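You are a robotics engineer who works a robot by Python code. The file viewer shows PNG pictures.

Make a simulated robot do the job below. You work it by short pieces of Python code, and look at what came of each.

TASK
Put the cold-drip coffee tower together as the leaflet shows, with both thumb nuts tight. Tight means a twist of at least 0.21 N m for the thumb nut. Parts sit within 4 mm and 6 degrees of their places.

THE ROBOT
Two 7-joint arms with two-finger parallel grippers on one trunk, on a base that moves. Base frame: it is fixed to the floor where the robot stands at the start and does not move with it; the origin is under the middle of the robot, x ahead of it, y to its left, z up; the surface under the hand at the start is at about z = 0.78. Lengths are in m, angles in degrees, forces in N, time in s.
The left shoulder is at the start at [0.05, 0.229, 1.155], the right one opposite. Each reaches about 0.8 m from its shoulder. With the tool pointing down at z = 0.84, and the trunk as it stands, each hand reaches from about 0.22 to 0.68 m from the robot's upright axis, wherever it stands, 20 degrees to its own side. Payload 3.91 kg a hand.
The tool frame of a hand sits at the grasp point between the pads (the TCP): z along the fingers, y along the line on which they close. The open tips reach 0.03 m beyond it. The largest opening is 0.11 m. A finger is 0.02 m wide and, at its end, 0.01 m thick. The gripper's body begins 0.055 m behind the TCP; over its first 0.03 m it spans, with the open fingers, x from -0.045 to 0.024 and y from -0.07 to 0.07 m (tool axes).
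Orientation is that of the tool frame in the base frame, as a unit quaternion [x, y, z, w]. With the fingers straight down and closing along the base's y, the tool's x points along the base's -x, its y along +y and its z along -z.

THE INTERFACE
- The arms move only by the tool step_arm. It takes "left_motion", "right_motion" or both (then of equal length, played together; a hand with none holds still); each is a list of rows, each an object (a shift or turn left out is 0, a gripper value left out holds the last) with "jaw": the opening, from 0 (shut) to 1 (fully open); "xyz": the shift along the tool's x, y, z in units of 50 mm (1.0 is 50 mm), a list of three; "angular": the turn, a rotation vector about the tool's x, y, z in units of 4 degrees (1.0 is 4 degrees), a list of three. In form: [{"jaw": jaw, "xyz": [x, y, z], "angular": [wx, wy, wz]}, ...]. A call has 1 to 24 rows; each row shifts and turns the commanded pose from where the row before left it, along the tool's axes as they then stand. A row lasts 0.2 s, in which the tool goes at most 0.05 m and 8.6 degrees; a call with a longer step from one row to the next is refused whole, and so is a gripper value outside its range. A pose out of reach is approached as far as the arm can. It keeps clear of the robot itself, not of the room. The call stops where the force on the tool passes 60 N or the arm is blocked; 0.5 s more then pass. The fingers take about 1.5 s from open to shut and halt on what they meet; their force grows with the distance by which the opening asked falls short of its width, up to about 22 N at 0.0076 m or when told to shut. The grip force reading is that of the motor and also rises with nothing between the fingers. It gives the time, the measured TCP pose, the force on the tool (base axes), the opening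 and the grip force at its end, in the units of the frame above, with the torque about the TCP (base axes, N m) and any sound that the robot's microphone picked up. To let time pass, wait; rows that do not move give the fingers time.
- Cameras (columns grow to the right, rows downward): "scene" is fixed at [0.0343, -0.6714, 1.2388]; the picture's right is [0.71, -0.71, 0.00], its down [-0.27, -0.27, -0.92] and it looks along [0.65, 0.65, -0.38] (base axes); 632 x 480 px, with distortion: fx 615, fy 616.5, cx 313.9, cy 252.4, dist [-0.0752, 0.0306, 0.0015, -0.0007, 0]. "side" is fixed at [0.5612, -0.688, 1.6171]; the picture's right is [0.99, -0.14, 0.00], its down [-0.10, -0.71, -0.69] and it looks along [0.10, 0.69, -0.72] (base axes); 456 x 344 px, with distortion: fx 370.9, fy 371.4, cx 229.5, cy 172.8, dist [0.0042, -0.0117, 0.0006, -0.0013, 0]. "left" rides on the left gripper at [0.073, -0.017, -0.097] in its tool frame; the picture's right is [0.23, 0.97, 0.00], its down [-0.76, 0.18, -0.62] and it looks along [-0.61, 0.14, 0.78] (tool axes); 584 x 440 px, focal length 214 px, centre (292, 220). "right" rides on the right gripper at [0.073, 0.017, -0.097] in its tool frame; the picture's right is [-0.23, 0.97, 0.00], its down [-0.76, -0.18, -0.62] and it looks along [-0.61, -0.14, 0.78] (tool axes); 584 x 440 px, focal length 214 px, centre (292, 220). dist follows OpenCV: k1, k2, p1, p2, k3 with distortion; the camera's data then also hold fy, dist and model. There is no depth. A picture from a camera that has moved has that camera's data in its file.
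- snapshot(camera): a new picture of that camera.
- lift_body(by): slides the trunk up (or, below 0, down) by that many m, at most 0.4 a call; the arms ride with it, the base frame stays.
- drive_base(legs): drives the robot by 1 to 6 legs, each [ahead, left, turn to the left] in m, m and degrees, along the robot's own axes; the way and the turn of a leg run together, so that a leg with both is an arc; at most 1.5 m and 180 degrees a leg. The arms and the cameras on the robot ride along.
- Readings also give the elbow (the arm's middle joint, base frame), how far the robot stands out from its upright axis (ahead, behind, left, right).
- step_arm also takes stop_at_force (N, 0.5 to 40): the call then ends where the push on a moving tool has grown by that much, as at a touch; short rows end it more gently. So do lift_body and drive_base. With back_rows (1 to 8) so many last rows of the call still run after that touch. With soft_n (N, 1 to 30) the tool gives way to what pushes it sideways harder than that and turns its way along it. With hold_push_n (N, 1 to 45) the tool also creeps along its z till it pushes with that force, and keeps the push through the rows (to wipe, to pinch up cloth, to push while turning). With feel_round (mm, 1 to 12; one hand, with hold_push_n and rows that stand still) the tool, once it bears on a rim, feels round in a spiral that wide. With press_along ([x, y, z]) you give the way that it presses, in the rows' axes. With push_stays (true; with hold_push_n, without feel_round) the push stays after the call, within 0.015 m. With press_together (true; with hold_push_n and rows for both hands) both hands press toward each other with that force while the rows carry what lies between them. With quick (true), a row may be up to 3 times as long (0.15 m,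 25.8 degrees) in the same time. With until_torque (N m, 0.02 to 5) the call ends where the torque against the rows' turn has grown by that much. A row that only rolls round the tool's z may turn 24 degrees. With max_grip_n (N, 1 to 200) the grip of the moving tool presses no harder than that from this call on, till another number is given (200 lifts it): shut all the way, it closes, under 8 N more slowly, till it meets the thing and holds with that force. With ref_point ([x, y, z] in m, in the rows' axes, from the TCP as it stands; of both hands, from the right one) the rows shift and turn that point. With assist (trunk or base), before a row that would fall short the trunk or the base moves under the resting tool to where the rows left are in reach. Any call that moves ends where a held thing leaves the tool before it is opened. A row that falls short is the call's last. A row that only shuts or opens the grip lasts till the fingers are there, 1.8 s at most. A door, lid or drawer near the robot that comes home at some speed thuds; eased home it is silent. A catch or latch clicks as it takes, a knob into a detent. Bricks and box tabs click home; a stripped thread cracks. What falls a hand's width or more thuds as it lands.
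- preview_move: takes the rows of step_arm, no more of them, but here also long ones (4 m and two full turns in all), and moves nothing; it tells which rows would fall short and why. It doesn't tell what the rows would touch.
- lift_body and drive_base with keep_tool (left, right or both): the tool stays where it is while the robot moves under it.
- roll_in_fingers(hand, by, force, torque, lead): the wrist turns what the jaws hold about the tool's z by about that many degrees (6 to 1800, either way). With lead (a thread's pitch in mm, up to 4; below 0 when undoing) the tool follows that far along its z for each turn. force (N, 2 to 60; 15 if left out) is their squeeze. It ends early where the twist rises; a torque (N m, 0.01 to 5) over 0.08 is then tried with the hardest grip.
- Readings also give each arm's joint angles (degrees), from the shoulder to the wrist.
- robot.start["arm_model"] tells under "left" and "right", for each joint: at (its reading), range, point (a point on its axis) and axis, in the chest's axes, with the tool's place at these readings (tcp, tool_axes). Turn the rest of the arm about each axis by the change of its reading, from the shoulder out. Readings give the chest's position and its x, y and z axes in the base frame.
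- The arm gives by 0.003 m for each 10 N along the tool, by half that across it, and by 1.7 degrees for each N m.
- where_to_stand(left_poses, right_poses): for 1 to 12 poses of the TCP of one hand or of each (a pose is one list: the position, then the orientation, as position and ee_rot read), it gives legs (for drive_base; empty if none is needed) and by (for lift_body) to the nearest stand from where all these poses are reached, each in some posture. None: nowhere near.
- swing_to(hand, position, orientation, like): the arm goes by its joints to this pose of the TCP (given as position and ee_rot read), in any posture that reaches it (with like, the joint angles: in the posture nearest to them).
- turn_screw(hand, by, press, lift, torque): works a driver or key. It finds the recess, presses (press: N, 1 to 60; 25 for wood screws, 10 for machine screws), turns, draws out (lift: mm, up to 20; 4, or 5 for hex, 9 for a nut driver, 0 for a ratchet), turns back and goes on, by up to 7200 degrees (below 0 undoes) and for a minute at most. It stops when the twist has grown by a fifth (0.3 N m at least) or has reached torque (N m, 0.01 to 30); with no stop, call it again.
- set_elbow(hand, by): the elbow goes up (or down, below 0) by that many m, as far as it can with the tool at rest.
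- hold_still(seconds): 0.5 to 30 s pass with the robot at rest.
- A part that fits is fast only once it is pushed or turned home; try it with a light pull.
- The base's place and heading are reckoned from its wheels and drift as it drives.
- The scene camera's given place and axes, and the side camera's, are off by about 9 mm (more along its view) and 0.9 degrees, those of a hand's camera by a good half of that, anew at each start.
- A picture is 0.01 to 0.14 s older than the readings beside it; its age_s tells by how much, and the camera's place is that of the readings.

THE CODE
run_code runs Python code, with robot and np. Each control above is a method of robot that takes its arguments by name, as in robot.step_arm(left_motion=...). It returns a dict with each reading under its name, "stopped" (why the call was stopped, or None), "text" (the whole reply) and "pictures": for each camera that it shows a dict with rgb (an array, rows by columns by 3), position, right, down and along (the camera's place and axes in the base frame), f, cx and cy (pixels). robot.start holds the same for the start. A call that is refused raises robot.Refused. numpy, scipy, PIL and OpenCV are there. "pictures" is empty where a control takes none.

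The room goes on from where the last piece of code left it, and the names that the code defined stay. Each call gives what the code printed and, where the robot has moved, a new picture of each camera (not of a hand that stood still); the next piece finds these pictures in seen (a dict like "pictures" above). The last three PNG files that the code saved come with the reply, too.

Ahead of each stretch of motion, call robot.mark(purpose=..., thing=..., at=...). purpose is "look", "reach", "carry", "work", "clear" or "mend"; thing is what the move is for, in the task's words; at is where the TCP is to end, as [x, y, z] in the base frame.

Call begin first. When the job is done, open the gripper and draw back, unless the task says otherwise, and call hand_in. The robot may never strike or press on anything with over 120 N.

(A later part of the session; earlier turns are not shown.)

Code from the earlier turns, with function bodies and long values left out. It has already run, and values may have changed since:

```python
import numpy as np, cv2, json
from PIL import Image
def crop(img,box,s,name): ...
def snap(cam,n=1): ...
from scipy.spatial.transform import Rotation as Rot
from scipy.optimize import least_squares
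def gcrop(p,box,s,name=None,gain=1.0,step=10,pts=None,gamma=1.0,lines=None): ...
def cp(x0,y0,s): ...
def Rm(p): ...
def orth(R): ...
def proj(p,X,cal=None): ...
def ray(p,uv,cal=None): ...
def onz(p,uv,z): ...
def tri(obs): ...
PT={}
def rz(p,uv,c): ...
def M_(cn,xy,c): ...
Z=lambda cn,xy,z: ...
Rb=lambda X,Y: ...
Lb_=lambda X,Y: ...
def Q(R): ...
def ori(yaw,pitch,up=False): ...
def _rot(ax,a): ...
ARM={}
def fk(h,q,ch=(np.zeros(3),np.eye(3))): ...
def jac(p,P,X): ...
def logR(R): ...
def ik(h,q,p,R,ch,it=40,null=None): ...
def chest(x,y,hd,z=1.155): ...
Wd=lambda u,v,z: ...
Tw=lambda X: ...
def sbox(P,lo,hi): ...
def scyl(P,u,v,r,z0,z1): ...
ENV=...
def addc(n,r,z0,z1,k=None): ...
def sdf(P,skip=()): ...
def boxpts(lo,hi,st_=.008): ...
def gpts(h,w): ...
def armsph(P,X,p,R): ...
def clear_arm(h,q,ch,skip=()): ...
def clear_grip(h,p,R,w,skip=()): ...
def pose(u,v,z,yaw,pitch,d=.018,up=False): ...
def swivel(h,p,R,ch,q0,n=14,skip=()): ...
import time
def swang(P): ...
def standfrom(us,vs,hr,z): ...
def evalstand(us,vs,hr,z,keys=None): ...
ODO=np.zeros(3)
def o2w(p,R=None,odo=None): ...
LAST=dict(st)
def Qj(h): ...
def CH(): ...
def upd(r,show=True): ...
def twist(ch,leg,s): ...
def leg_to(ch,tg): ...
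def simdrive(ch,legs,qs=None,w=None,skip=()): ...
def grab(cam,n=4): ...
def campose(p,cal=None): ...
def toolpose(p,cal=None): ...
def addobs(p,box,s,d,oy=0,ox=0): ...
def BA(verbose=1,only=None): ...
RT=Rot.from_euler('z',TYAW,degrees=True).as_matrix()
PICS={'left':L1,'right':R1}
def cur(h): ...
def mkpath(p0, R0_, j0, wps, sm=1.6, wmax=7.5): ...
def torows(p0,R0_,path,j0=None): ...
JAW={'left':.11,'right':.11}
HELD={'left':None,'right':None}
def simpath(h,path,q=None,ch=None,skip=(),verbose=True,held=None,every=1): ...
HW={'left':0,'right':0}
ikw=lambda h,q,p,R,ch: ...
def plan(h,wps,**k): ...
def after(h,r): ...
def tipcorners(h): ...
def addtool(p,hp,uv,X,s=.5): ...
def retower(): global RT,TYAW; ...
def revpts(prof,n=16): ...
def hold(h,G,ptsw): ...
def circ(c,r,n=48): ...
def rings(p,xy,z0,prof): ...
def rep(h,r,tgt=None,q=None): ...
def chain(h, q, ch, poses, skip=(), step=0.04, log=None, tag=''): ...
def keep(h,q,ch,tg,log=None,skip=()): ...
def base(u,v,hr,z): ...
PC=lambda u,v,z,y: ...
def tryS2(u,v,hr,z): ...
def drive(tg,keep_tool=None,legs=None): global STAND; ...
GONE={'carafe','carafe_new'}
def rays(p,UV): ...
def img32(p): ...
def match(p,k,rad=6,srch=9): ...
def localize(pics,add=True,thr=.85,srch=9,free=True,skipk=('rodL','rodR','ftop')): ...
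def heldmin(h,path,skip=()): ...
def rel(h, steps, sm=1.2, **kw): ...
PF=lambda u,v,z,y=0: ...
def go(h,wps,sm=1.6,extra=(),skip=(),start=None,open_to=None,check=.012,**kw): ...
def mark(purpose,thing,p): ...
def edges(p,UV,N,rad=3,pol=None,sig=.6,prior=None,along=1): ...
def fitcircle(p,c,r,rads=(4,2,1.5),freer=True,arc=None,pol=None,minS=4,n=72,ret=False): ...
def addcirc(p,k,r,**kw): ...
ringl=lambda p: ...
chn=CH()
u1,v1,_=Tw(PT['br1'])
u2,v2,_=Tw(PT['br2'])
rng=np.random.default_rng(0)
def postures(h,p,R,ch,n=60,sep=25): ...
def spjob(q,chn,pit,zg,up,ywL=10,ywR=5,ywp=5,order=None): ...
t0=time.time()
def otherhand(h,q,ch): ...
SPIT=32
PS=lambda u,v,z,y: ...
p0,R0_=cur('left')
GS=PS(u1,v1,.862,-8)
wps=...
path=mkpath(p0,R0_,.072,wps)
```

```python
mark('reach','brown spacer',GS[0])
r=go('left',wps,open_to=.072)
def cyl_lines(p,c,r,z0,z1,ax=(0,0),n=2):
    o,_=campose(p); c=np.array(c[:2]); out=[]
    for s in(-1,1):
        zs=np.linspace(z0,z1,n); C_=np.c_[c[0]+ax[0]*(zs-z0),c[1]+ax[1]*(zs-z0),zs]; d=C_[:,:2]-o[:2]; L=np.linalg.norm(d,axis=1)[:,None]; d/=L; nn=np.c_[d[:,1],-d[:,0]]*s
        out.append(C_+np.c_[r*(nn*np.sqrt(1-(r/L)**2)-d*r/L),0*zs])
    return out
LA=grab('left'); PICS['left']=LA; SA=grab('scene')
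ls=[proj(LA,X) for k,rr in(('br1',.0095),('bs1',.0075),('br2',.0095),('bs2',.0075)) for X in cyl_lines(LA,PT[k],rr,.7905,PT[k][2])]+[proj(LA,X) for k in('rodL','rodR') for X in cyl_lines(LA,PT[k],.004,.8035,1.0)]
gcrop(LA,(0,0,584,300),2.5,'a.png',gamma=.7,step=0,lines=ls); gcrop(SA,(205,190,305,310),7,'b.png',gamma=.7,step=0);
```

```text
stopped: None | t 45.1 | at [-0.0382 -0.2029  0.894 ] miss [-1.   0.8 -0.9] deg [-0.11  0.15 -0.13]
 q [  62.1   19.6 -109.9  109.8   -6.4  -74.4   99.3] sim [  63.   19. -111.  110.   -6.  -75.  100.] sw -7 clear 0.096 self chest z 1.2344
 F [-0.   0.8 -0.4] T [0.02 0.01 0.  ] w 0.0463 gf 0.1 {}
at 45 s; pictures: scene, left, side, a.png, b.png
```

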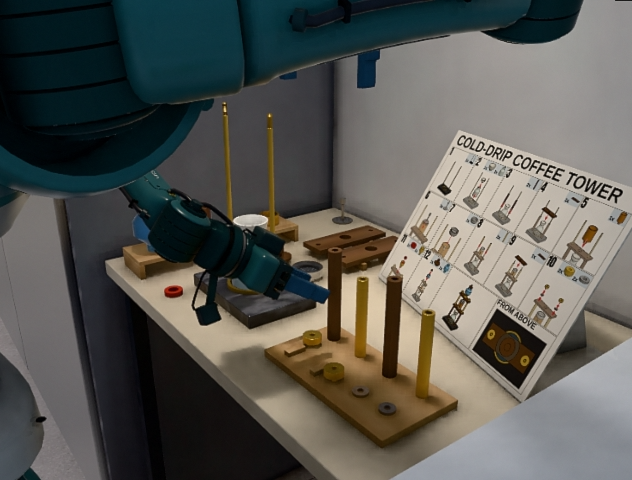

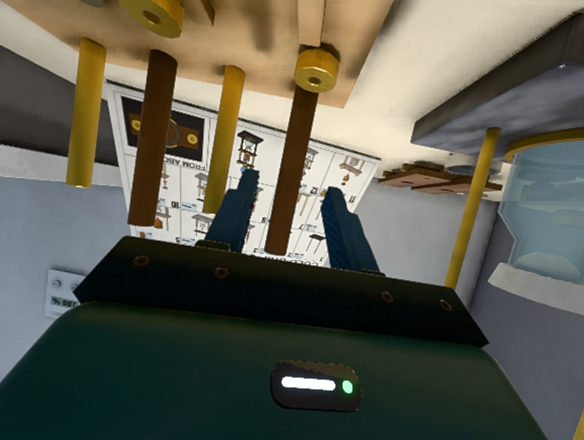

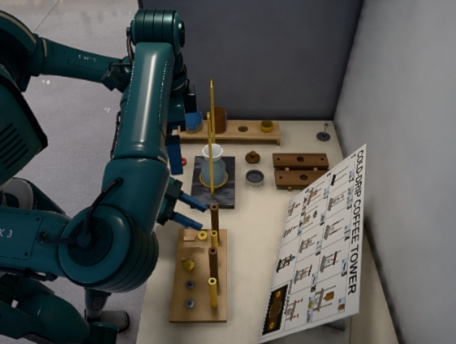

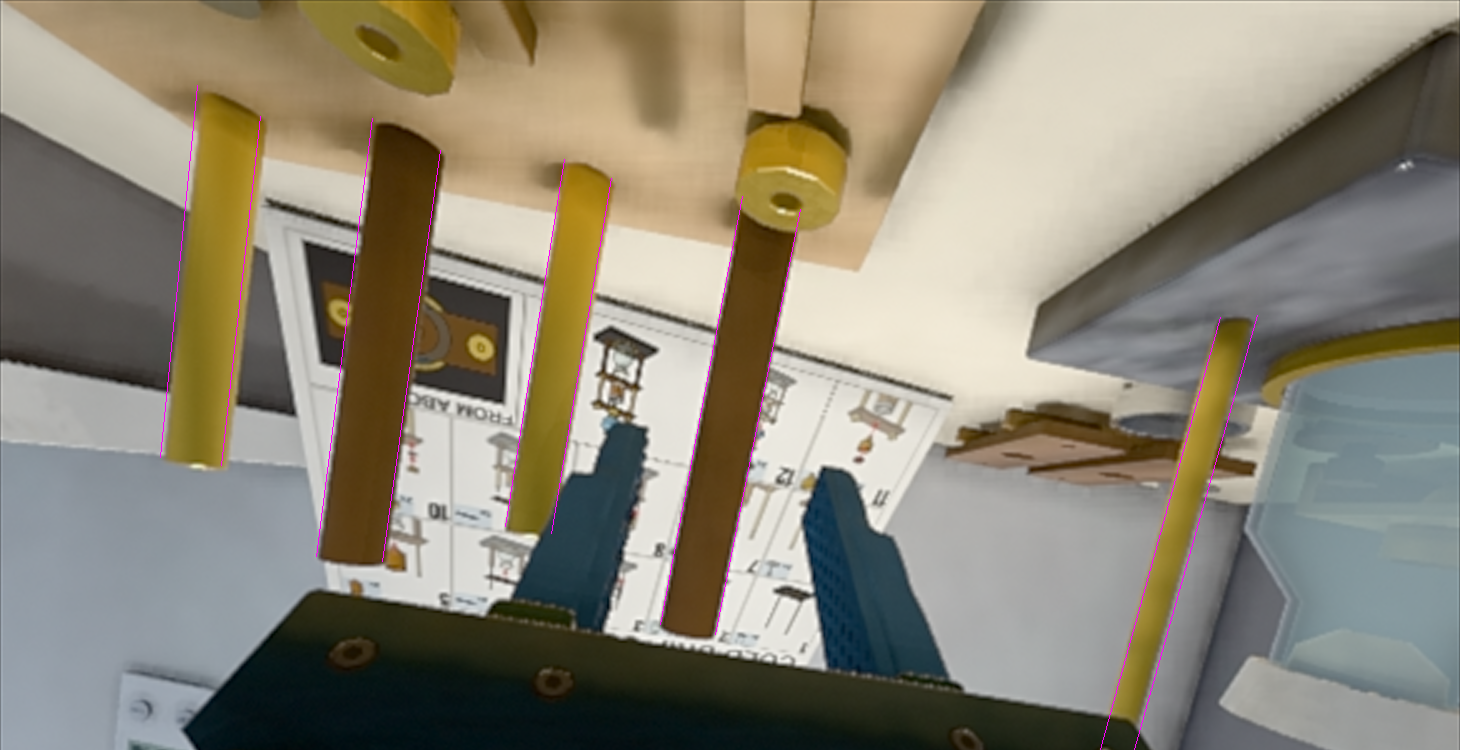

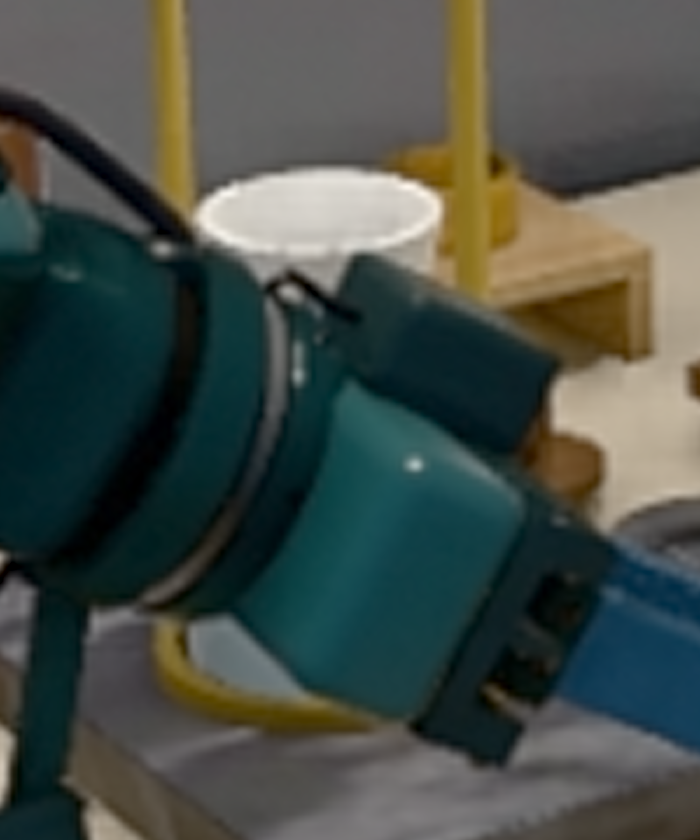

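```python
meas=cur if 'meas' not in globals() else meas
TGT={'left':None,'right':None}
def cur(h):
    p,R=meas(h)
    if TGT[h] is not None:
        tp,tR=o2w(*TGT[h])
        if np.linalg.norm(tp-p)<.004: return tp+.35*(p-tp),Rot.from_rotvec(.35*logR(R@tR.T)).as_matrix()@tR
    return p,R
def w2o(p,R):
    Z=_rot(np.array([0,0,1.]),ODO[2]); return Z.T@(p-[ODO[0],ODO[1],0]),Z.T@R
def go(h,wps,sm=1.6,extra=(),skip=(),start=None,open_to=None,check=.012,**kw):
    p0,R0_=start or cur(h); pre=[]
    j0=JAW[h]
    if open_to is not None: pre=[{'jaw':round(open_to/.11,4)}]; j0=open_to; HW[h]=0; HELD[h]=None
    path=mkpath(p0,R0_,j0,wps,sm=sm); rows=pre+torows(p0,R0_,path,j0)+list(extra)
    assert len(rows)<=24,len(rows)
    q,w=simpath(h,path,verbose=False,skip=skip); assert w>check,('arm clearance',w)
    r=robot.step_arm(**{h+'_motion':rows},**kw); upd(r,False); JAW[h]=path[-1][2]
    for e in extra:
        if 'jaw' in e: JAW[h]=e['jaw']*.11
    if JAW[h]==0: HW[h]=r[h+'_gripper_width']
    TGT[h]=None; rep(h,r,path[-1],q)
    if r['stopped'] is None and not any(k in kw for k in('soft_n','hold_push_n')): TGT[h]=w2o(*path[-1][:2])
    return r
r=go('left',[(*GS,.036,.018)],extra=[{'jaw':0.0}],max_grip_n=200,skip=('br1',))
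Gs=cur('left'); ENV.pop('br1'); GONE.add('br1')
HELD['left']=hold('left',Gs,revpts([(.0095,0),(.0095,.14)],8)+Wd(u1,v1,.7905)); dzs=.862-.7905
wps=[(*PS(u1,v1,.90,-8),None,.018),(*PS(.02,-.125,1.03,-8),None,.045),(*PS(.015,-.108,1.135+dzs,-6),None,.045),(*PS(0,.05,1.128+dzs,-4),None,.04),(*PS(0,.0704,1.112+dzs,-4),None,.015)]
path,rows=plan('left',wps); q,w=simpath('left',path)
q=Qj('left'); dm=[]
for p,R,j in path: q,_=ik('left',q,p,R,CH()); dm.append(round(otherhand('left',q,CH()),3))
print(dm)
```

```text
stopped: None | t 47.2 | at [ 0.005  -0.2106  0.8689] miss [ 0.2 -1.   0.5] deg [ 0.24 -0.14  0.3 ]
 q [  61.5   15.4 -109.2   97.7   -5.7  -67.1   99.8] sim [  61.   16. -109.   98.   -6.  -66.  100.] sw -5 clear 0.064 br1 chest z 1.2338
 F [ 0.4 -1.   0.2] T [0.02 0.02 0.01] w 0.0187 gf 22.2 {}
 1 [ 0.005 -0.21   0.874] [  62   16 -109   99   -5  -67  100] sw  -4 el [-0.21  0.09  1.09] arm 0.093 bs1 body 0.047 bs1 fing 0.031 bs1 held 0.005 tray  
 2 [ 0.005 -0.21   0.89 ] [  64   17 -108  101   -3  -68   98] sw  -4 el [-0.21  0.09  1.09] arm 0.097 bs1 body 0.053 bs1 fing 0.031 bs1 held 0.013 nut1  
 3 [ 0.005 -0.204  0.912] [  66   19 -107  105   -1  -70   97] sw  -3 el [-0.2   0.1   1.11] arm 0.109 bs1 body 0.066 bs1 fing 0.038 bs1 held 0.028 nut1  
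 4 [ 0.006 -0.183  0.946] [  70   23 -106  111    3  -70   95] sw  -2 el [-0.21  0.12  1.13] arm 0.096 rodR body 0.051 rodR fing 0.060 bs1 held 0.063 nut1  
 5 [ 0.008 -0.159  0.983] [  75   28 -104  116    8  -70   92] sw   0 el [-0.21  0.15  1.15] arm 0.078 rodR body 0.028 rodR fing 0.058 rodR held 0.078 rodR  
 6 [ 0.009 -0.135  1.02 ] [  80   34 -102  121   14  -69   89] sw   1 el [-0.22  0.17  1.18] arm 0.064 rodR body 0.013 rodR fing 0.035 rodR held 0.055 rodR  
 7 [ 0.009 -0.122  1.061] [ 85  37 -99 124  21 -69  86] sw   2 el [-0.23  0.19  1.21] arm 0.061 rodR body 0.017 rodR fing 0.022 rodR held 0.043 rodR  
 8 [ 0.008 -0.117  1.105] [ 90  38 -96 126  29 -71  83] sw   2 el [-0.24  0.19  1.23] arm 0.073 partition body 0.042 rodR fing 0.018 rodR held 0.038 rodR  
 9 [ 0.007 -0.113  1.149] [ 95  39 -92 127  37 -73  81] sw   3 el [-0.24  0.19  1.26] arm 0.070 partition body 0.072 rodR fing 0.041 rodR held 0.034 rodR  
10 [ 0.005 -0.107  1.192] [100  40 -89 126  45 -74  77] sw   3 el [-0.25  0.2   1.28] arm 0.068 partition body 0.109 rodR fing 0.072 rodR held 0.031 rodR  
11 [ 0.003 -0.084  1.211] [103  44 -87 127  50 -73  74] sw   2 el [-0.27  0.21  1.29] arm 0.055 partition body 0.129 rodR fing 0.088 rodR held 0.032 rodR  
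12 [-0.001 -0.045  1.21 ] [102  52 -87 128  51 -69  69] sw   0 el [-0.3   0.24  1.28] arm 0.043 partition body 0.131 rodR fing 0.085 rodR held 0.033 rodR  
13 [-0.005 -0.006  1.208] [102  59 -87 128  53 -65  64] sw   0 el [-0.33  0.25  1.27] arm 0.052 partition body 0.129 rodL fing 0.092 rodR held 0.058 rodR  
14 [-0.008  0.032  1.206] [102  66 -87 128  55 -60  58] sw  -1 el [-0.37  0.27  1.26] arm 0.073 partition body 0.129 rodL fing 0.083 rodL held 0.037 rodL  
15 [-0.01   0.057  1.201] [101  70 -88 127  57 -57  54] sw  -2 el [-0.39  0.27  1.26] arm 0.088 partition body 0.126 rodL fing 0.075 rodL held 0.021 rodL  
16 [-0.01   0.068  1.193] [100  72 -88 127  56 -55  53] sw  -2 el [-0.4   0.28  1.25] arm 0.089 partition body 0.119 rodL fing 0.067 rodL held 0.013 rodL  
17 [-0.01   0.071  1.19 ] [100  72 -89 126  56 -54  52] sw  -2 el [-0.4   0.28  1.25] arm 0.090 partition body 0.117 rodL fing 0.065 rodL held 0.011 rodL  
[np.float64(0.154), np.float64(0.14), np.float64(0.12), np.float64(0.097), np.float64(0.082), np.float64(0.079), np.float64(0.051), np.float64(0.04), np.float64(0.039), np.float64(0.04), np.float64(0.062), np.float64(0.1), np.float64(0.139), np.float64(0.177), np.float64(0.201), np.float64(0.212), np.float64(0.215)]
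at 47 s; pictures: scene, left, side
```

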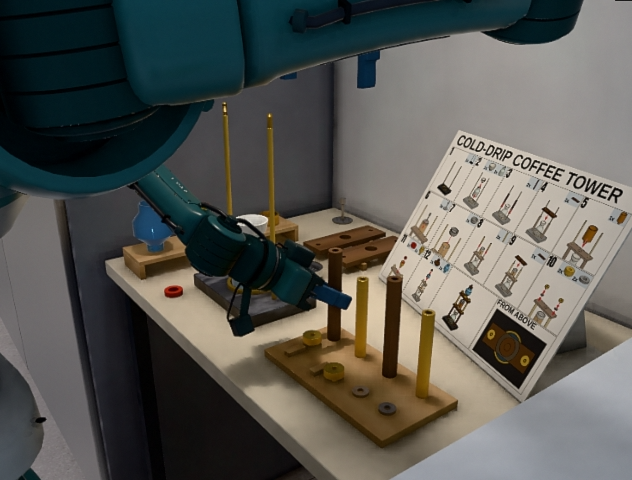

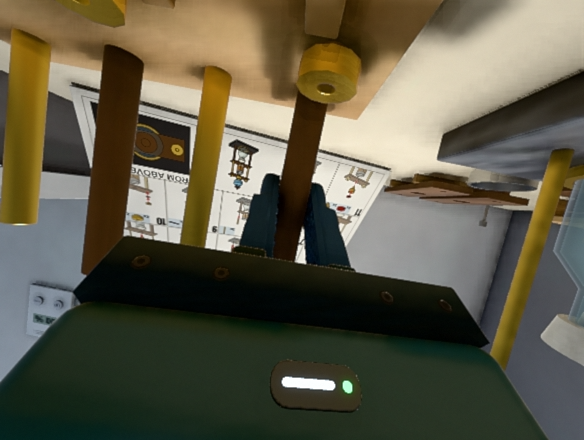

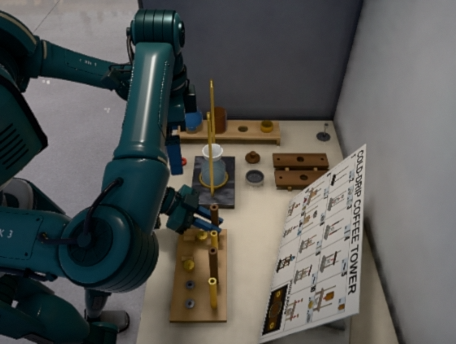

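```python
wps=[(*PS(u1,v1,.912,-8),None,.018),(*PS(.006,-.137,1.03,-4),None,.045),(*PS(.003,-.112,1.135+dzs,-3),None,.045),(*PS(0,.05,1.128+dzs,-3),None,.04),(*PS(0,.0704,1.108+dzs,-3),None,.014)]
mark('carry','brown spacer',PS(0,.0704,.8035+dzs,-3)[0])
r=go('left',wps)
LB=grab('left'); PICS['left']=LB; SB=grab('scene',6); DB=grab('side',6); RB=grab('right')
gcrop(LB,(200,0,400,260),4,'a.png',gamma=.7,step=20)
i1=gcrop(SB,(195,60,255,160),9,None,gamma=.7,step=10); i2=gcrop(DB,(180,10,240,110),9,None,gamma=.7,step=10); Image.fromarray(np.hstack([i1,i2])).save('b.png')
```

```text
stopped: None | t 51.1 | at [-0.0088  0.0692  1.1864] miss [ 1.3 -1.8  0.6] deg [ 0.14  0.07 -0.13]
 q [ 96.2  70.8 -84.6 126.5  55.2 -56.9  53. ] sim [ 94.  72. -83. 127.  54. -56.  53.] sw -4 clear 0.087 partition chest z 1.2297
 F [-0.4 -0.2  0.8] T [ 0.    0.   -0.02] w 0.0187 gf 22.1 {}
at 51 s; pictures: scene, left, side, a.png, b.png
```

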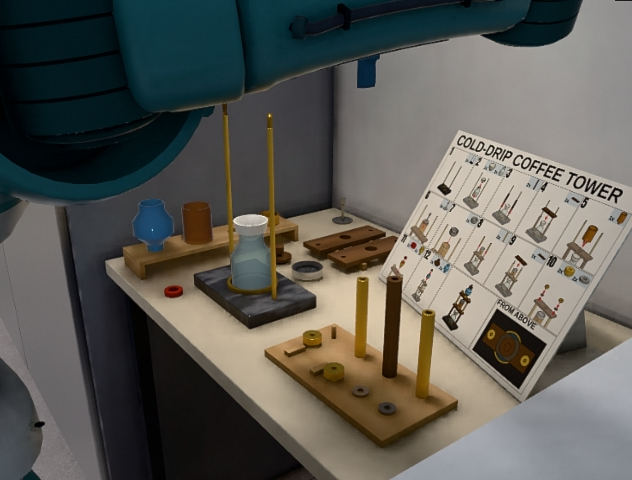

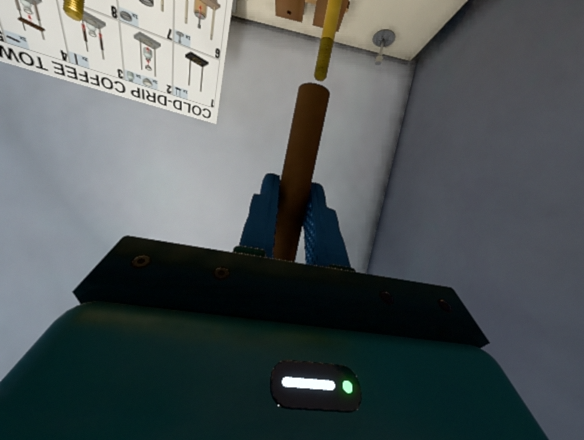

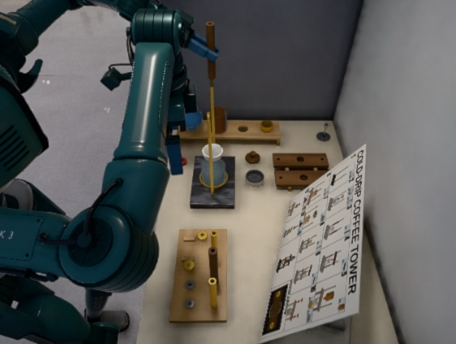

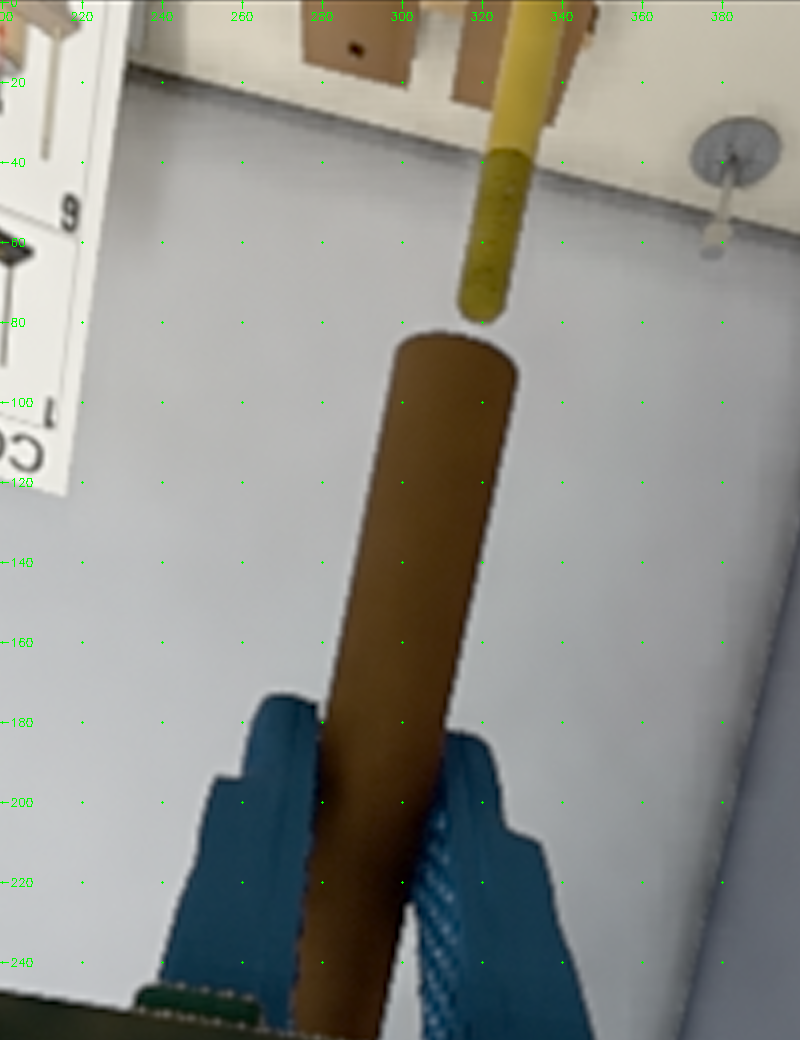

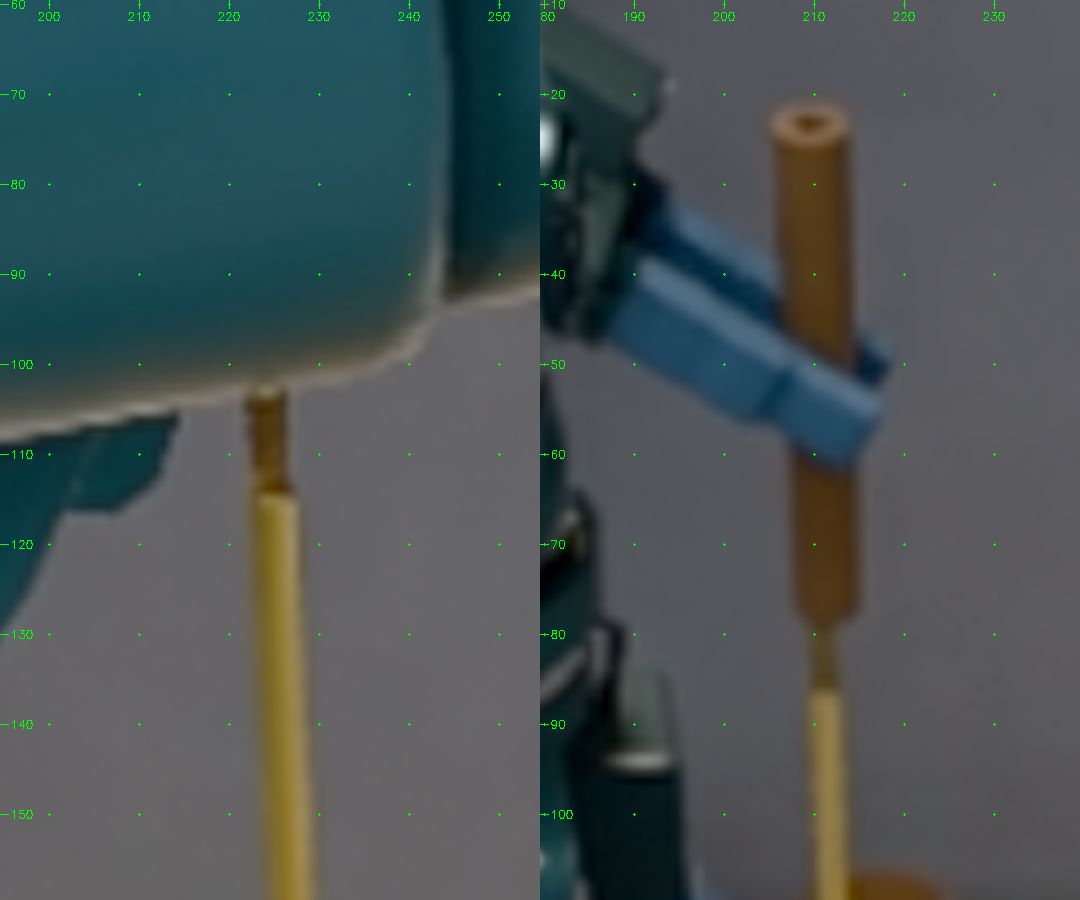

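```python
def fitcyl(views,c,r,zref,tilt_sig=.02,rads=(6,3,1.5,1.2),tilt0=(0,0),verbose=True,pos_sig=.01,pol=None):
    # views: [(pic,[(z0,z1),...])]; returns xy at zref, tilt (dx/dz,dy/dz)
    x0=np.r_[np.array(c[:2]),tilt0,np.zeros(len(views))]; x=x0.copy()
    def pts(x,i):
        p,zr=views[i]; out=[[],[]]
        for z0,z1 in zr:
            n=max(4,int(abs(z1-z0)/.0015)); L=cyl_lines(p,x[:2]+x[2:4]*(z0-zref),r,z0,z1,x[2:4],n)
            for s in(0,1): out[s].append(L[s])
        return [proj(p,np.vstack(o)) for o in out]
    for rad in rads:
        Ms=[]
        for i,(p,zr) in enumerate(views):
            A_,B_=pts(x,i); t=A_[-1]-A_[0]; t/=np.linalg.norm(t); n=np.array([t[1],-t[0]]); n*=np.sign(n@(B_-A_).mean(0)); wpx=((B_-A_)@n).mean()
            rr=min(rad,max(1.2,wpx*.45)); m=[]
            for U,sg in((A_,-1),(B_,1)):
                N=np.tile(n*sg,(len(U),1)); Pm,S=edges(p,U+N*x[4+i],N,rr,pol=pol); m.append((Pm,N,S>3))
            Ms.append(m)
        def res(x):
            out=[]
            for i in range(len(views)):
                for U,(Pm,N,ok) in zip(pts(x,i),Ms[i]): out.append((((U-Pm)*N).sum(1)+x[4+i])[ok]/.2)
            return np.concatenate(out+[(x[:2]-x0[:2])/pos_sig,(x[2:4]-x0[2:4])/tilt_sig*3,x[4:]/.3])
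        x=least_squares(res,x,loss='cauchy',f_scale=max(1,rad*.7),x_scale=np.r_[[.001]*2,[.01]*2,[.3]*len(views)]).x
    e=res(x)[:-4-len(views)]*.2; C_=np.r_[x[:2],zref]
    if verbose: print('  cyl at',np.round(Tw(C_)*1000,2),'tilt deg',np.round(np.degrees(np.r_[x[2:4],0]@RT)[:2],2),'bias px',np.round(x[4:],2),'inl %d/%d'%((np.abs(e)<.35).sum(),len(e)))
    return C_,np.r_[x[2:4],0],[U for i in range(len(views)) for U in [pts(x,i)]]
def spoff(pl,others,rodk,zb,rs=.0095,ln=.14,zg=.0715,show=True,zrod=None):
    rod=PT[rodk]; zt=rod[2]; p,R=cur('left'); c0=p+R[:,2]*.012
    vr=[(pl,[(1.062,1.078),(1.082,1.097)])]+[(q,zrod or [(1.03,1.077)]) for q in others]
    cr,tr,lr=fitcyl(vr,rod,.004,zt,tilt_sig=.002)
    vs=[(pl,[(zb+.003,zb+zg-.02)])]+[(q,[(zb+.012,zb+zg-.03),(zb+zg+.035,zb+ln-.008)]) for q in others]
    cs,ts,ls=fitcyl(vs,c0,rs,zt)
    d=(cr-cs)@RT; print('  move by mm',np.round(d[:2]*1000,2))
    if show:
        ims=[]
        for i,q in enumerate([pl]+others):
            c=proj(q,rod+[0,0,.015]); hw=60 if q['cam'] in('left','right') else 30; x0,y0=int(c[0]-hw*.6),int(c[1]-hw*1.2)
            ims.append(gcrop(q,(x0,y0,x0+int(hw*1.2),y0+int(hw*2.4)),360/hw,None,gamma=.7,step=0,pts=np.vstack(lr[i]+ls[i])))
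        Image.fromarray(np.hstack(ims)).save('a.png')
    return d,ts@RT
d,ts=spoff(LB,[DB],'rodL',1.108)
```

```text
cyl at [  -0.29   69.8  1100.06] tilt deg [-0. -0.] bias px [-0.35 -0.04] inl 88/99
  cyl at [   1.59   68.3  1100.06] tilt deg [ 0.2  -0.35] bias px [0.06 0.1 ] inl 135/136
  move by mm [-1.88  1.5 ]
at 51 s; pictures: a.png
```

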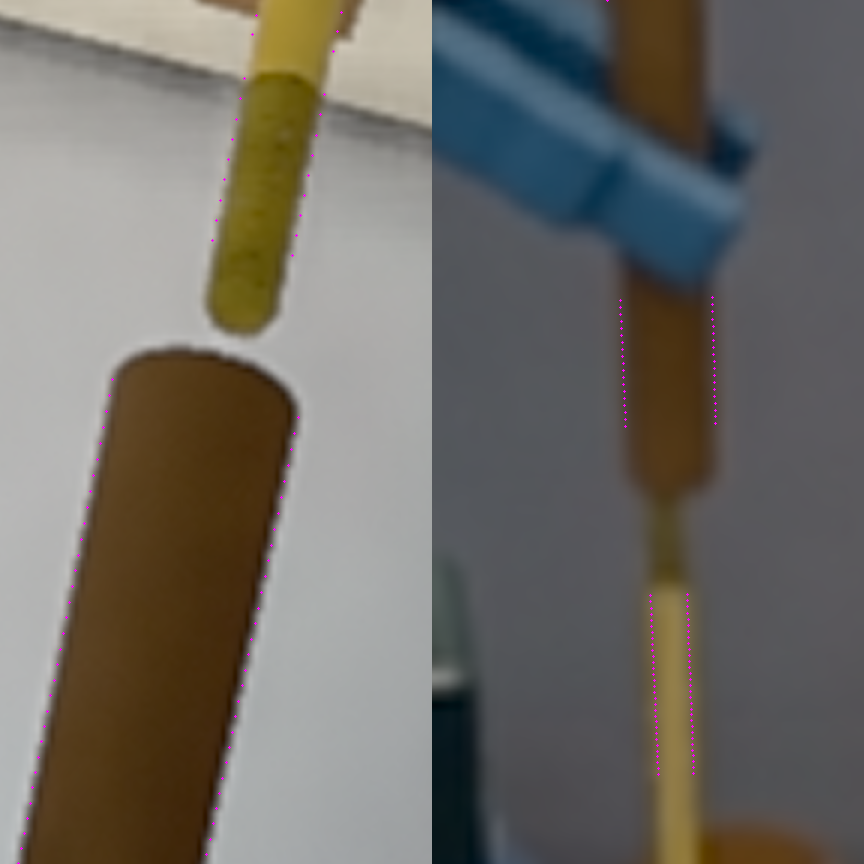

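```python
def nudge(h,d,dz,tilt=None,piv=None,yaw=0,n=2,more=(),**kw):
    p,R=cur(h); w=np.array([0,0,np.radians(yaw)])
    if tilt is not None: w=w+RT@np.array([tilt[1],-tilt[0],0])
    Rr=Rot.from_rotvec(w).as_matrix(); piv=p if piv is None else piv
    p1=piv+Rr@(p-piv)+RT@np.array([d[0],d[1],dz]); wps=[(p1,Rr@R,None,max(np.linalg.norm(p1-p),1e-4)/n)]
    for dz2,v in more: p1=p1+[0,0,dz2]; wps.append((p1,None,None,v))
    return go(h,wps,sm=1.0,**kw)
r=nudge('left',[-.0017,.0016],-.005,ts,PT['rodL'])
LB=grab('left'); PICS['left']=LB; DB=grab('side',6)
d,ts=spoff(LB,[DB],'rodL',1.103)
```

```text
stopped: None | t 52.2 | at [-0.0112  0.0718  1.1819] miss [ 0.5 -0.7  0.9] deg [ 0.15 -0.15 -0.1 ]
 q [ 95.3  72.  -84.8 127.1  54.1 -55.6  53.3] sim [ 95.  72. -85. 127.  54. -55.  53.] sw -3 clear 0.090 partition chest z 1.2297
 F [ 0.9 -0.4 -1. ] T [0.01 0.02 0.04] w 0.0187 gf 22.1 {}
  cyl at [  -0.23   68.84 1100.06] tilt deg [-0. -0.] bias px [-0.4  -0.06] inl 89/100
  cyl at [  -0.14   70.24 1100.06] tilt deg [-0.44 -0.13] bias px [0.12 0.04] inl 135/136
  move by mm [-0.09 -1.4 ]
at 52 s; pictures: scene, left, side, a.png
```

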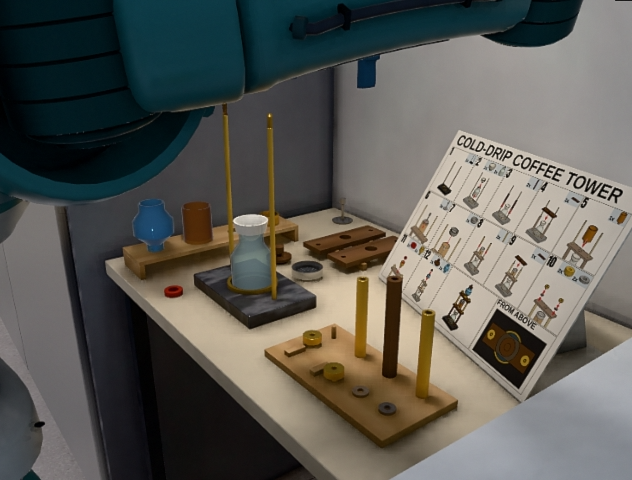

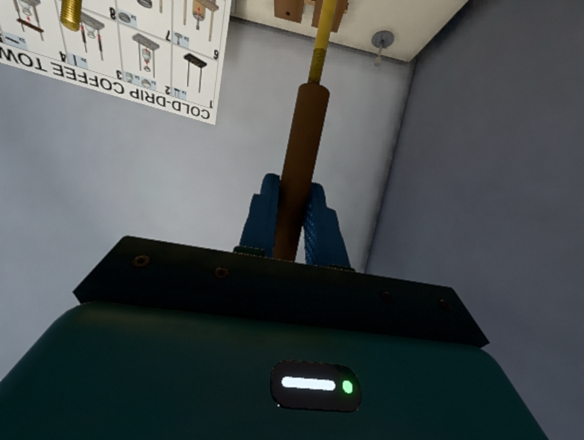

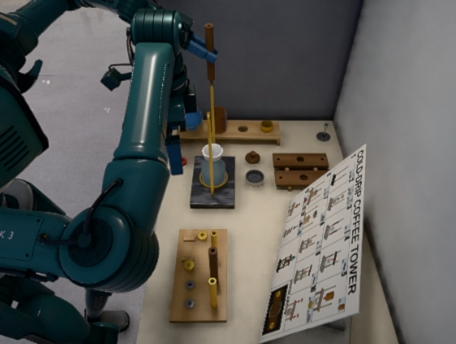

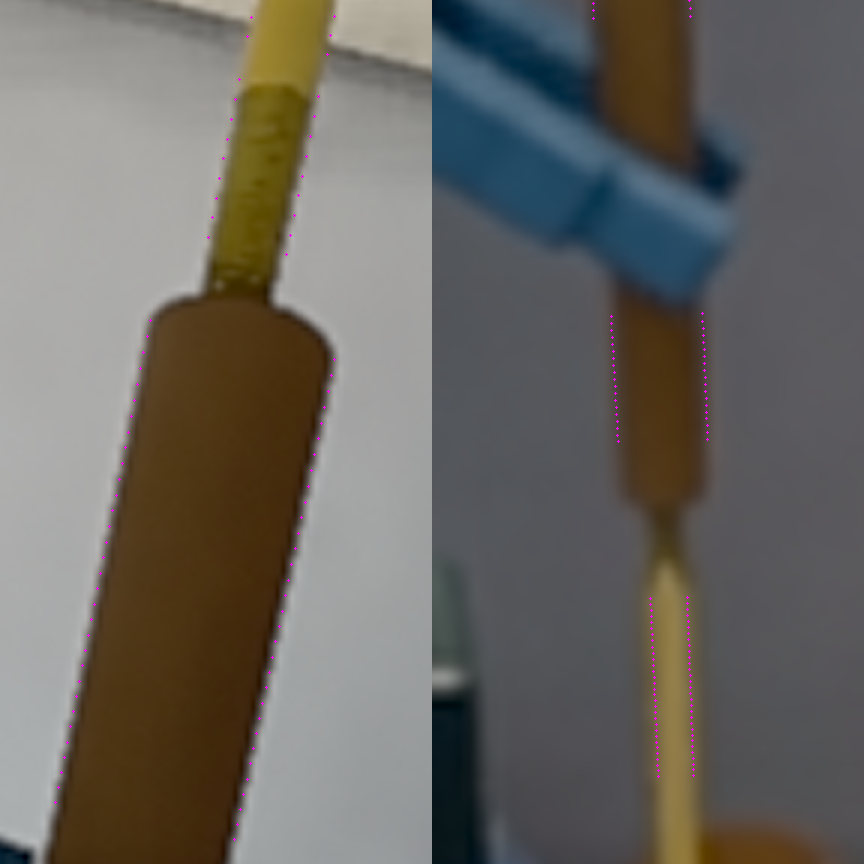

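```python
r=nudge('left',[0,-.0013],-.0005,[-.004,-.002],PT['rodL'],more=[(-.005,.002),(-.012,.004)],stop_at_force=3)
LB=grab('left'); PICS['left']=LB; DB=grab('side',6)
gcrop(LB,(250,0,380,150),6,'b.png',gamma=.7,step=0);
```

```text
stopped: None | t 54.3 | at [-0.0112  0.0713  1.1639] miss [-0.   0.3  0. ] deg [ 0.1  -0.33 -0.  ]
 q [ 92.7  72.3 -85.7 127.9  50.4 -54.2  55.4] sim [ 93.  72. -86. 127.  51. -54.  55.] sw -2 clear 0.091 partition chest z 1.2297
 F [ 0.1 -0.1 -0.3] T [-0.03 -0.01  0.  ] w 0.0187 gf 22.2 {}
at 54 s; pictures: scene, left, side, b.png
```

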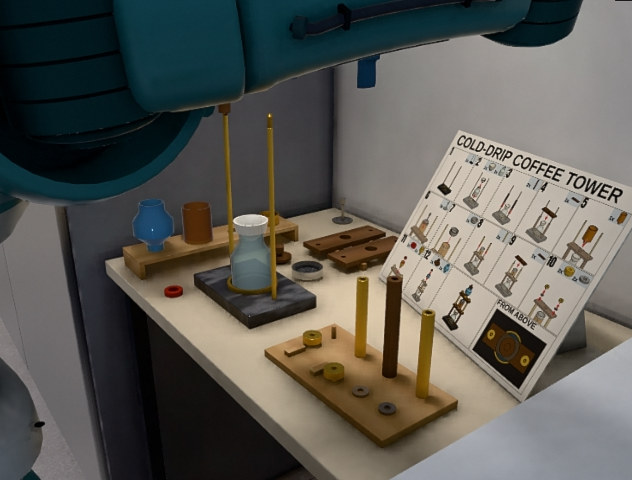

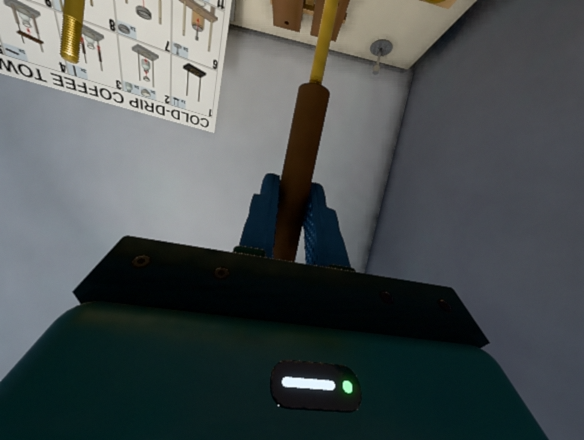

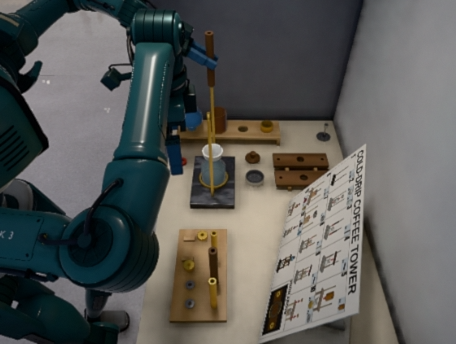

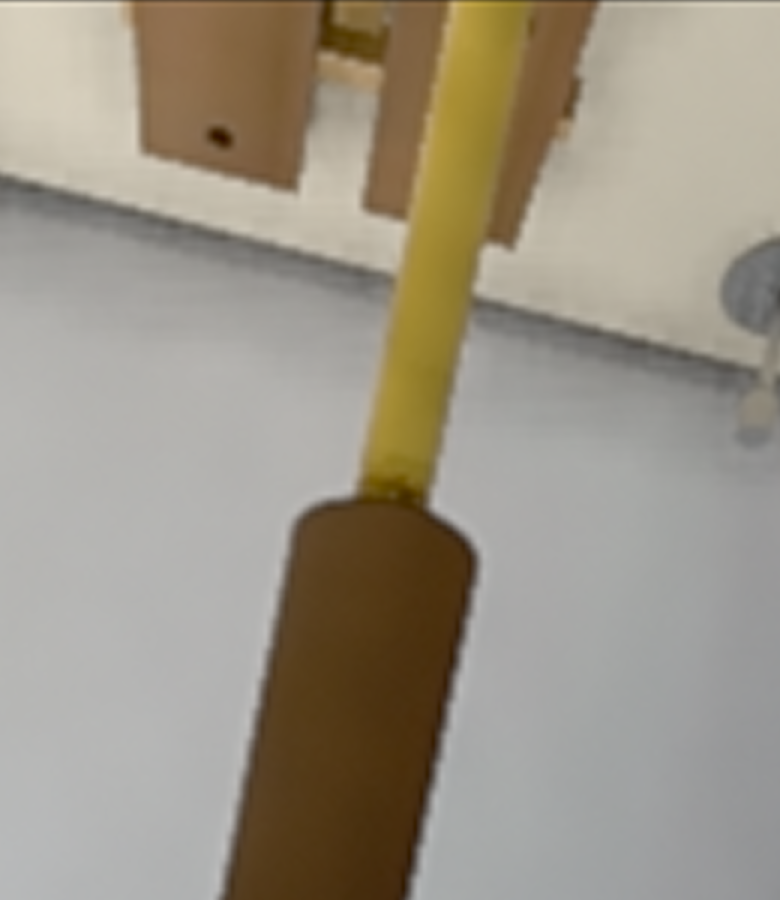

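```python
p,R=cur('left'); dist=p[2]-(PS(0,0,.8035+dzs,0)[0][2])
print(dist)
r=rel('left',[(0,0,-(dist-.006),.025),(0,0,-.010,.003)],stop_at_force=5,skip=('rodL',))
LB=grab('left'); PICS['left']=LB; SB=grab('scene')
gcrop(SB,(170,150,330,330),6,'b.png',gamma=.7,step=0,pts=proj(SB,np.array([PT[k] for k in('bFL','bFR','bBR','rodRb')])));
```

```text
0.2825256489536715
stopped: stopped in row 2 (left hand): the force on the tool changed by as much as was asked; the commanded pose now lies on the row's line, as far along as the tool got | t 55.5 | at [-0.0118  0.0703  1.158 ] miss [ -0.6  -0.9 280.7] deg [ 0.08 -0.07  0.06]
 q [ 91.7  72.3 -85.6 128.   49.4 -53.9  55.9] sim [ 52.  60. -93. 107. -13. -36.  93.] sw -2 clear 0.091 partition chest z 1.2297
 F [ 0.8  0.4 -0.3] T [ 0.01 -0.01 -0.01] w 0.0187 gf 21.8 {'stopped in row 2 (left hand)': "the force on the tool changed by as much as was asked; the commanded pose now lies on the row's line, as far along as the tool got"}
at 56 s; pictures: scene, left, side, b.png
```

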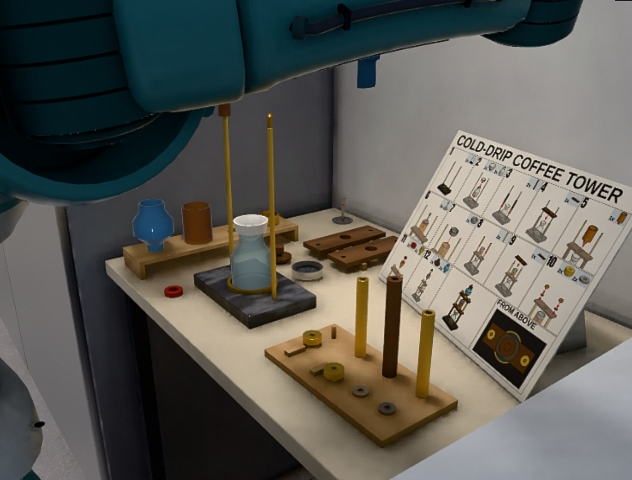

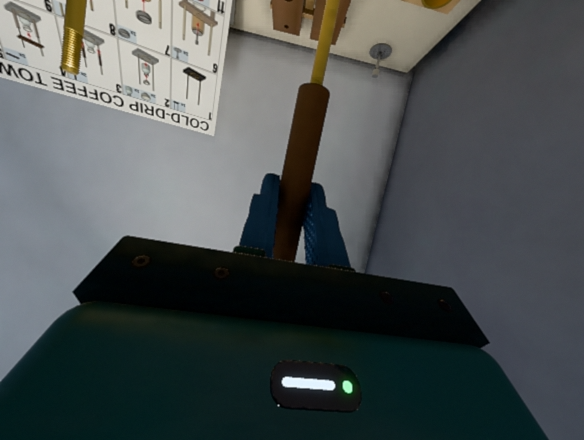

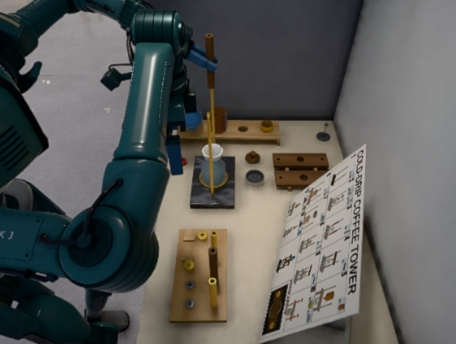

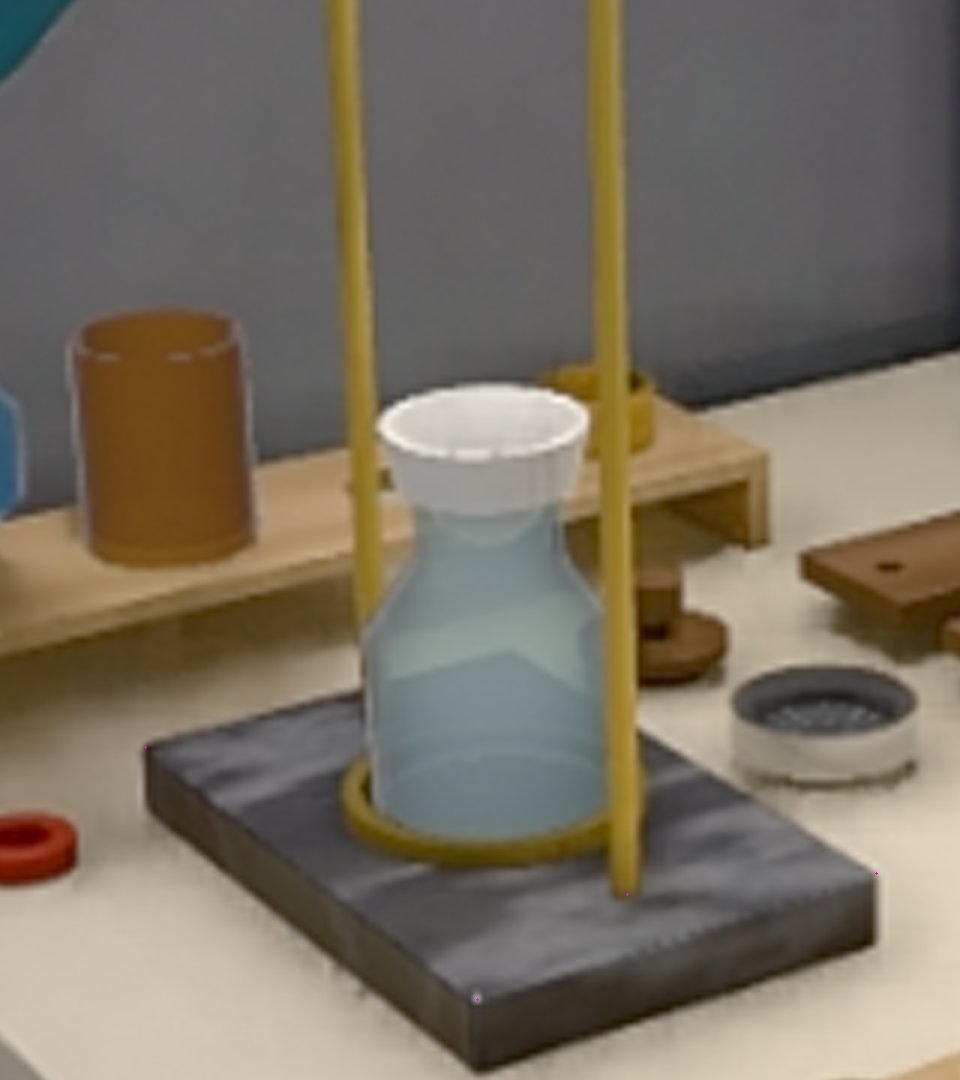

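```python
DB=grab('side',8); SB=grab('scene',8); LB=grab('left',6)
p,R=cur('left'); c0=p+R[:,2]*.012; zb=c0[2]-dzs; print(Tw(c0),zb)
cr,tr,lr=fitcyl([(LB,[(1.045,1.072)]),(DB,[(1.02,1.07)]),(SB,[(1.0,1.072)])],PT['rodL'],.004,zb,tilt_sig=.002)
cs,ts,ls=fitcyl([(LB,[(zb+.003,zb+.052)]),(DB,[(zb+.012,zb+.042),(zb+.107,zb+.132)]),(SB,[(zb+.003,zb+.012)])],c0,.0095,zb)
print('move',(cr-cs)@RT*1000)
for q,i in((LB,0),(DB,1),(SB,2)):
    zr=[[(1.045,1.072)],[(1.02,1.07)],[(1.0,1.072)]][i]; zs=[[(zb+.003,zb+.052)],[(zb+.012,zb+.042),(zb+.107,zb+.132)],[(zb+.003,zb+.012)]][i]
    a1,_,_=fitcyl([(q,zr)],cr,.004,zb,tilt_sig=.002,verbose=False,pos_sig=.002); a2,_,_=fitcyl([(q,zs)],cr,.0095,zb,tilt_sig=.02 if i<2 else .002,verbose=False,pos_sig=.002); print(q['cam'],np.round((a1-a2)@RT*1000,2))
i1=gcrop(LB,(280,20,350,130),8,None,gamma=.7,step=0,pts=np.vstack(lr[0]+ls[0])); i2=gcrop(SB,(210,95,240,139),20,None,gamma=.7,step=0,pts=np.vstack(lr[2]+ls[2])); Image.fromarray(np.hstack([i1,i2])).save('a.png')
```

```text
[-0.0017  0.0697  1.1517] 1.0801805604998864
  cyl at [  -0.21   69.82 1080.18] tilt deg [-0.01  0.01] bias px [-0.26 -0.02  0.02] inl 193/198
  cyl at [  -1.03   69.52 1080.18] tilt deg [-0.3  -0.08] bias px [0.2  0.06 0.13] inl 148/148
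move [0.8136 0.2907 0.    ]
left [1.24 0.34 0.  ]
side [0.46 0.12 0.  ]
scene [ 0.77 -0.36  0.  ]
at 56 s; pictures: a.png
```

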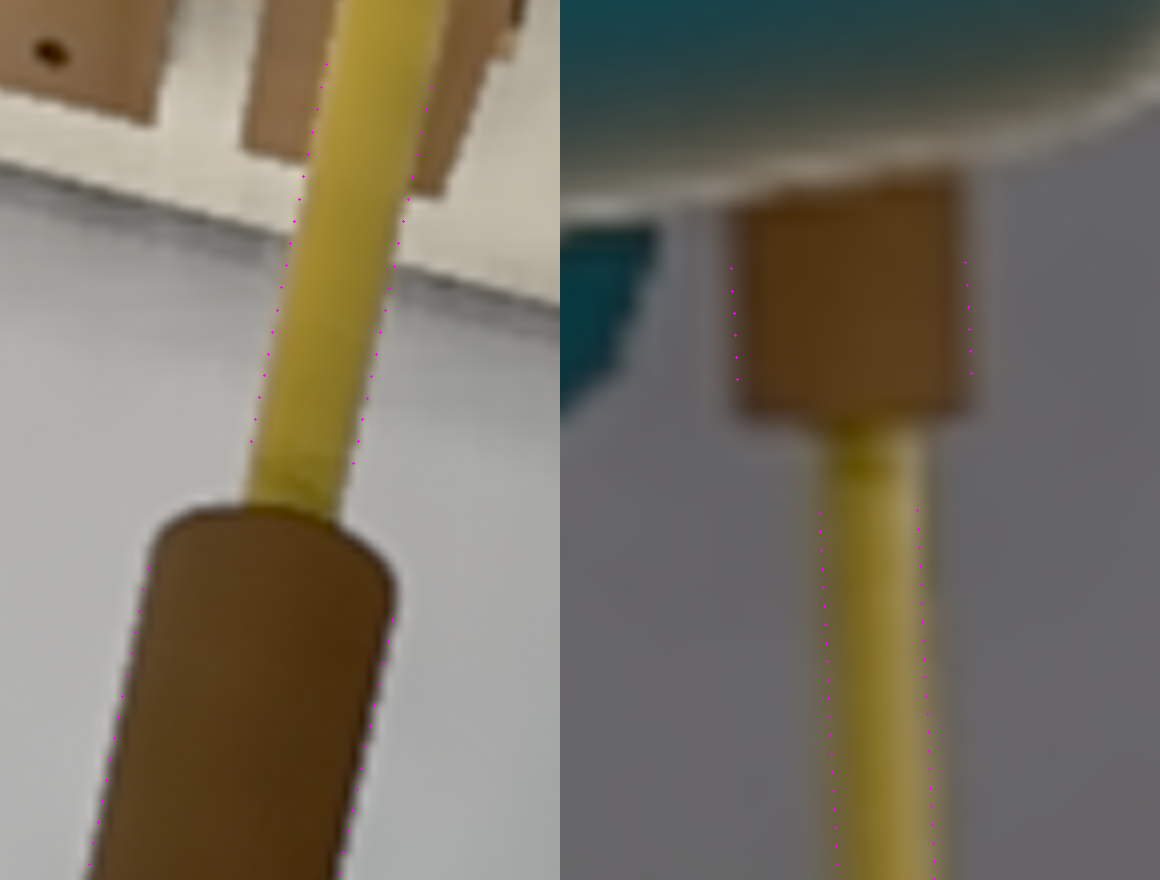

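```python
dist=zb-.8035
r=nudge('left',[.00075,.0003],.0003,[-.004,-.001],cr,n=1,more=[(-.005,.0025),(-(dist-.011),.025),(-.010,.003)],stop_at_force=5,skip=('rodL',))
LB=grab('left'); PICS['left']=LB; SB=grab('scene')
gcrop(SB,(170,150,330,330),6,'b.png',gamma=.7,step=0,pts=proj(SB,np.array([PT[k] for k in('bFL','bFR','bBR','rodRb')])));
```

```text
stopped: None | t 67.8 | at [-0.0112  0.0695  0.8806] miss [-0.4 -1.2  2.9] deg [ 0.05  0.21 -0.13]
 q [ 52.1  60.3 -92.  107.7 -11.3 -36.2  91.5] sim [ 52.  60. -92. 107. -13. -36.  93.] sw 7 clear 0.071 funnel chest z 1.2302
 F [-1.1  0.2  4.3] T [0.03 0.   0.  ] w 0.0187 gf 21.6 {}
at 68 s; pictures: scene, left, side, b.png
```

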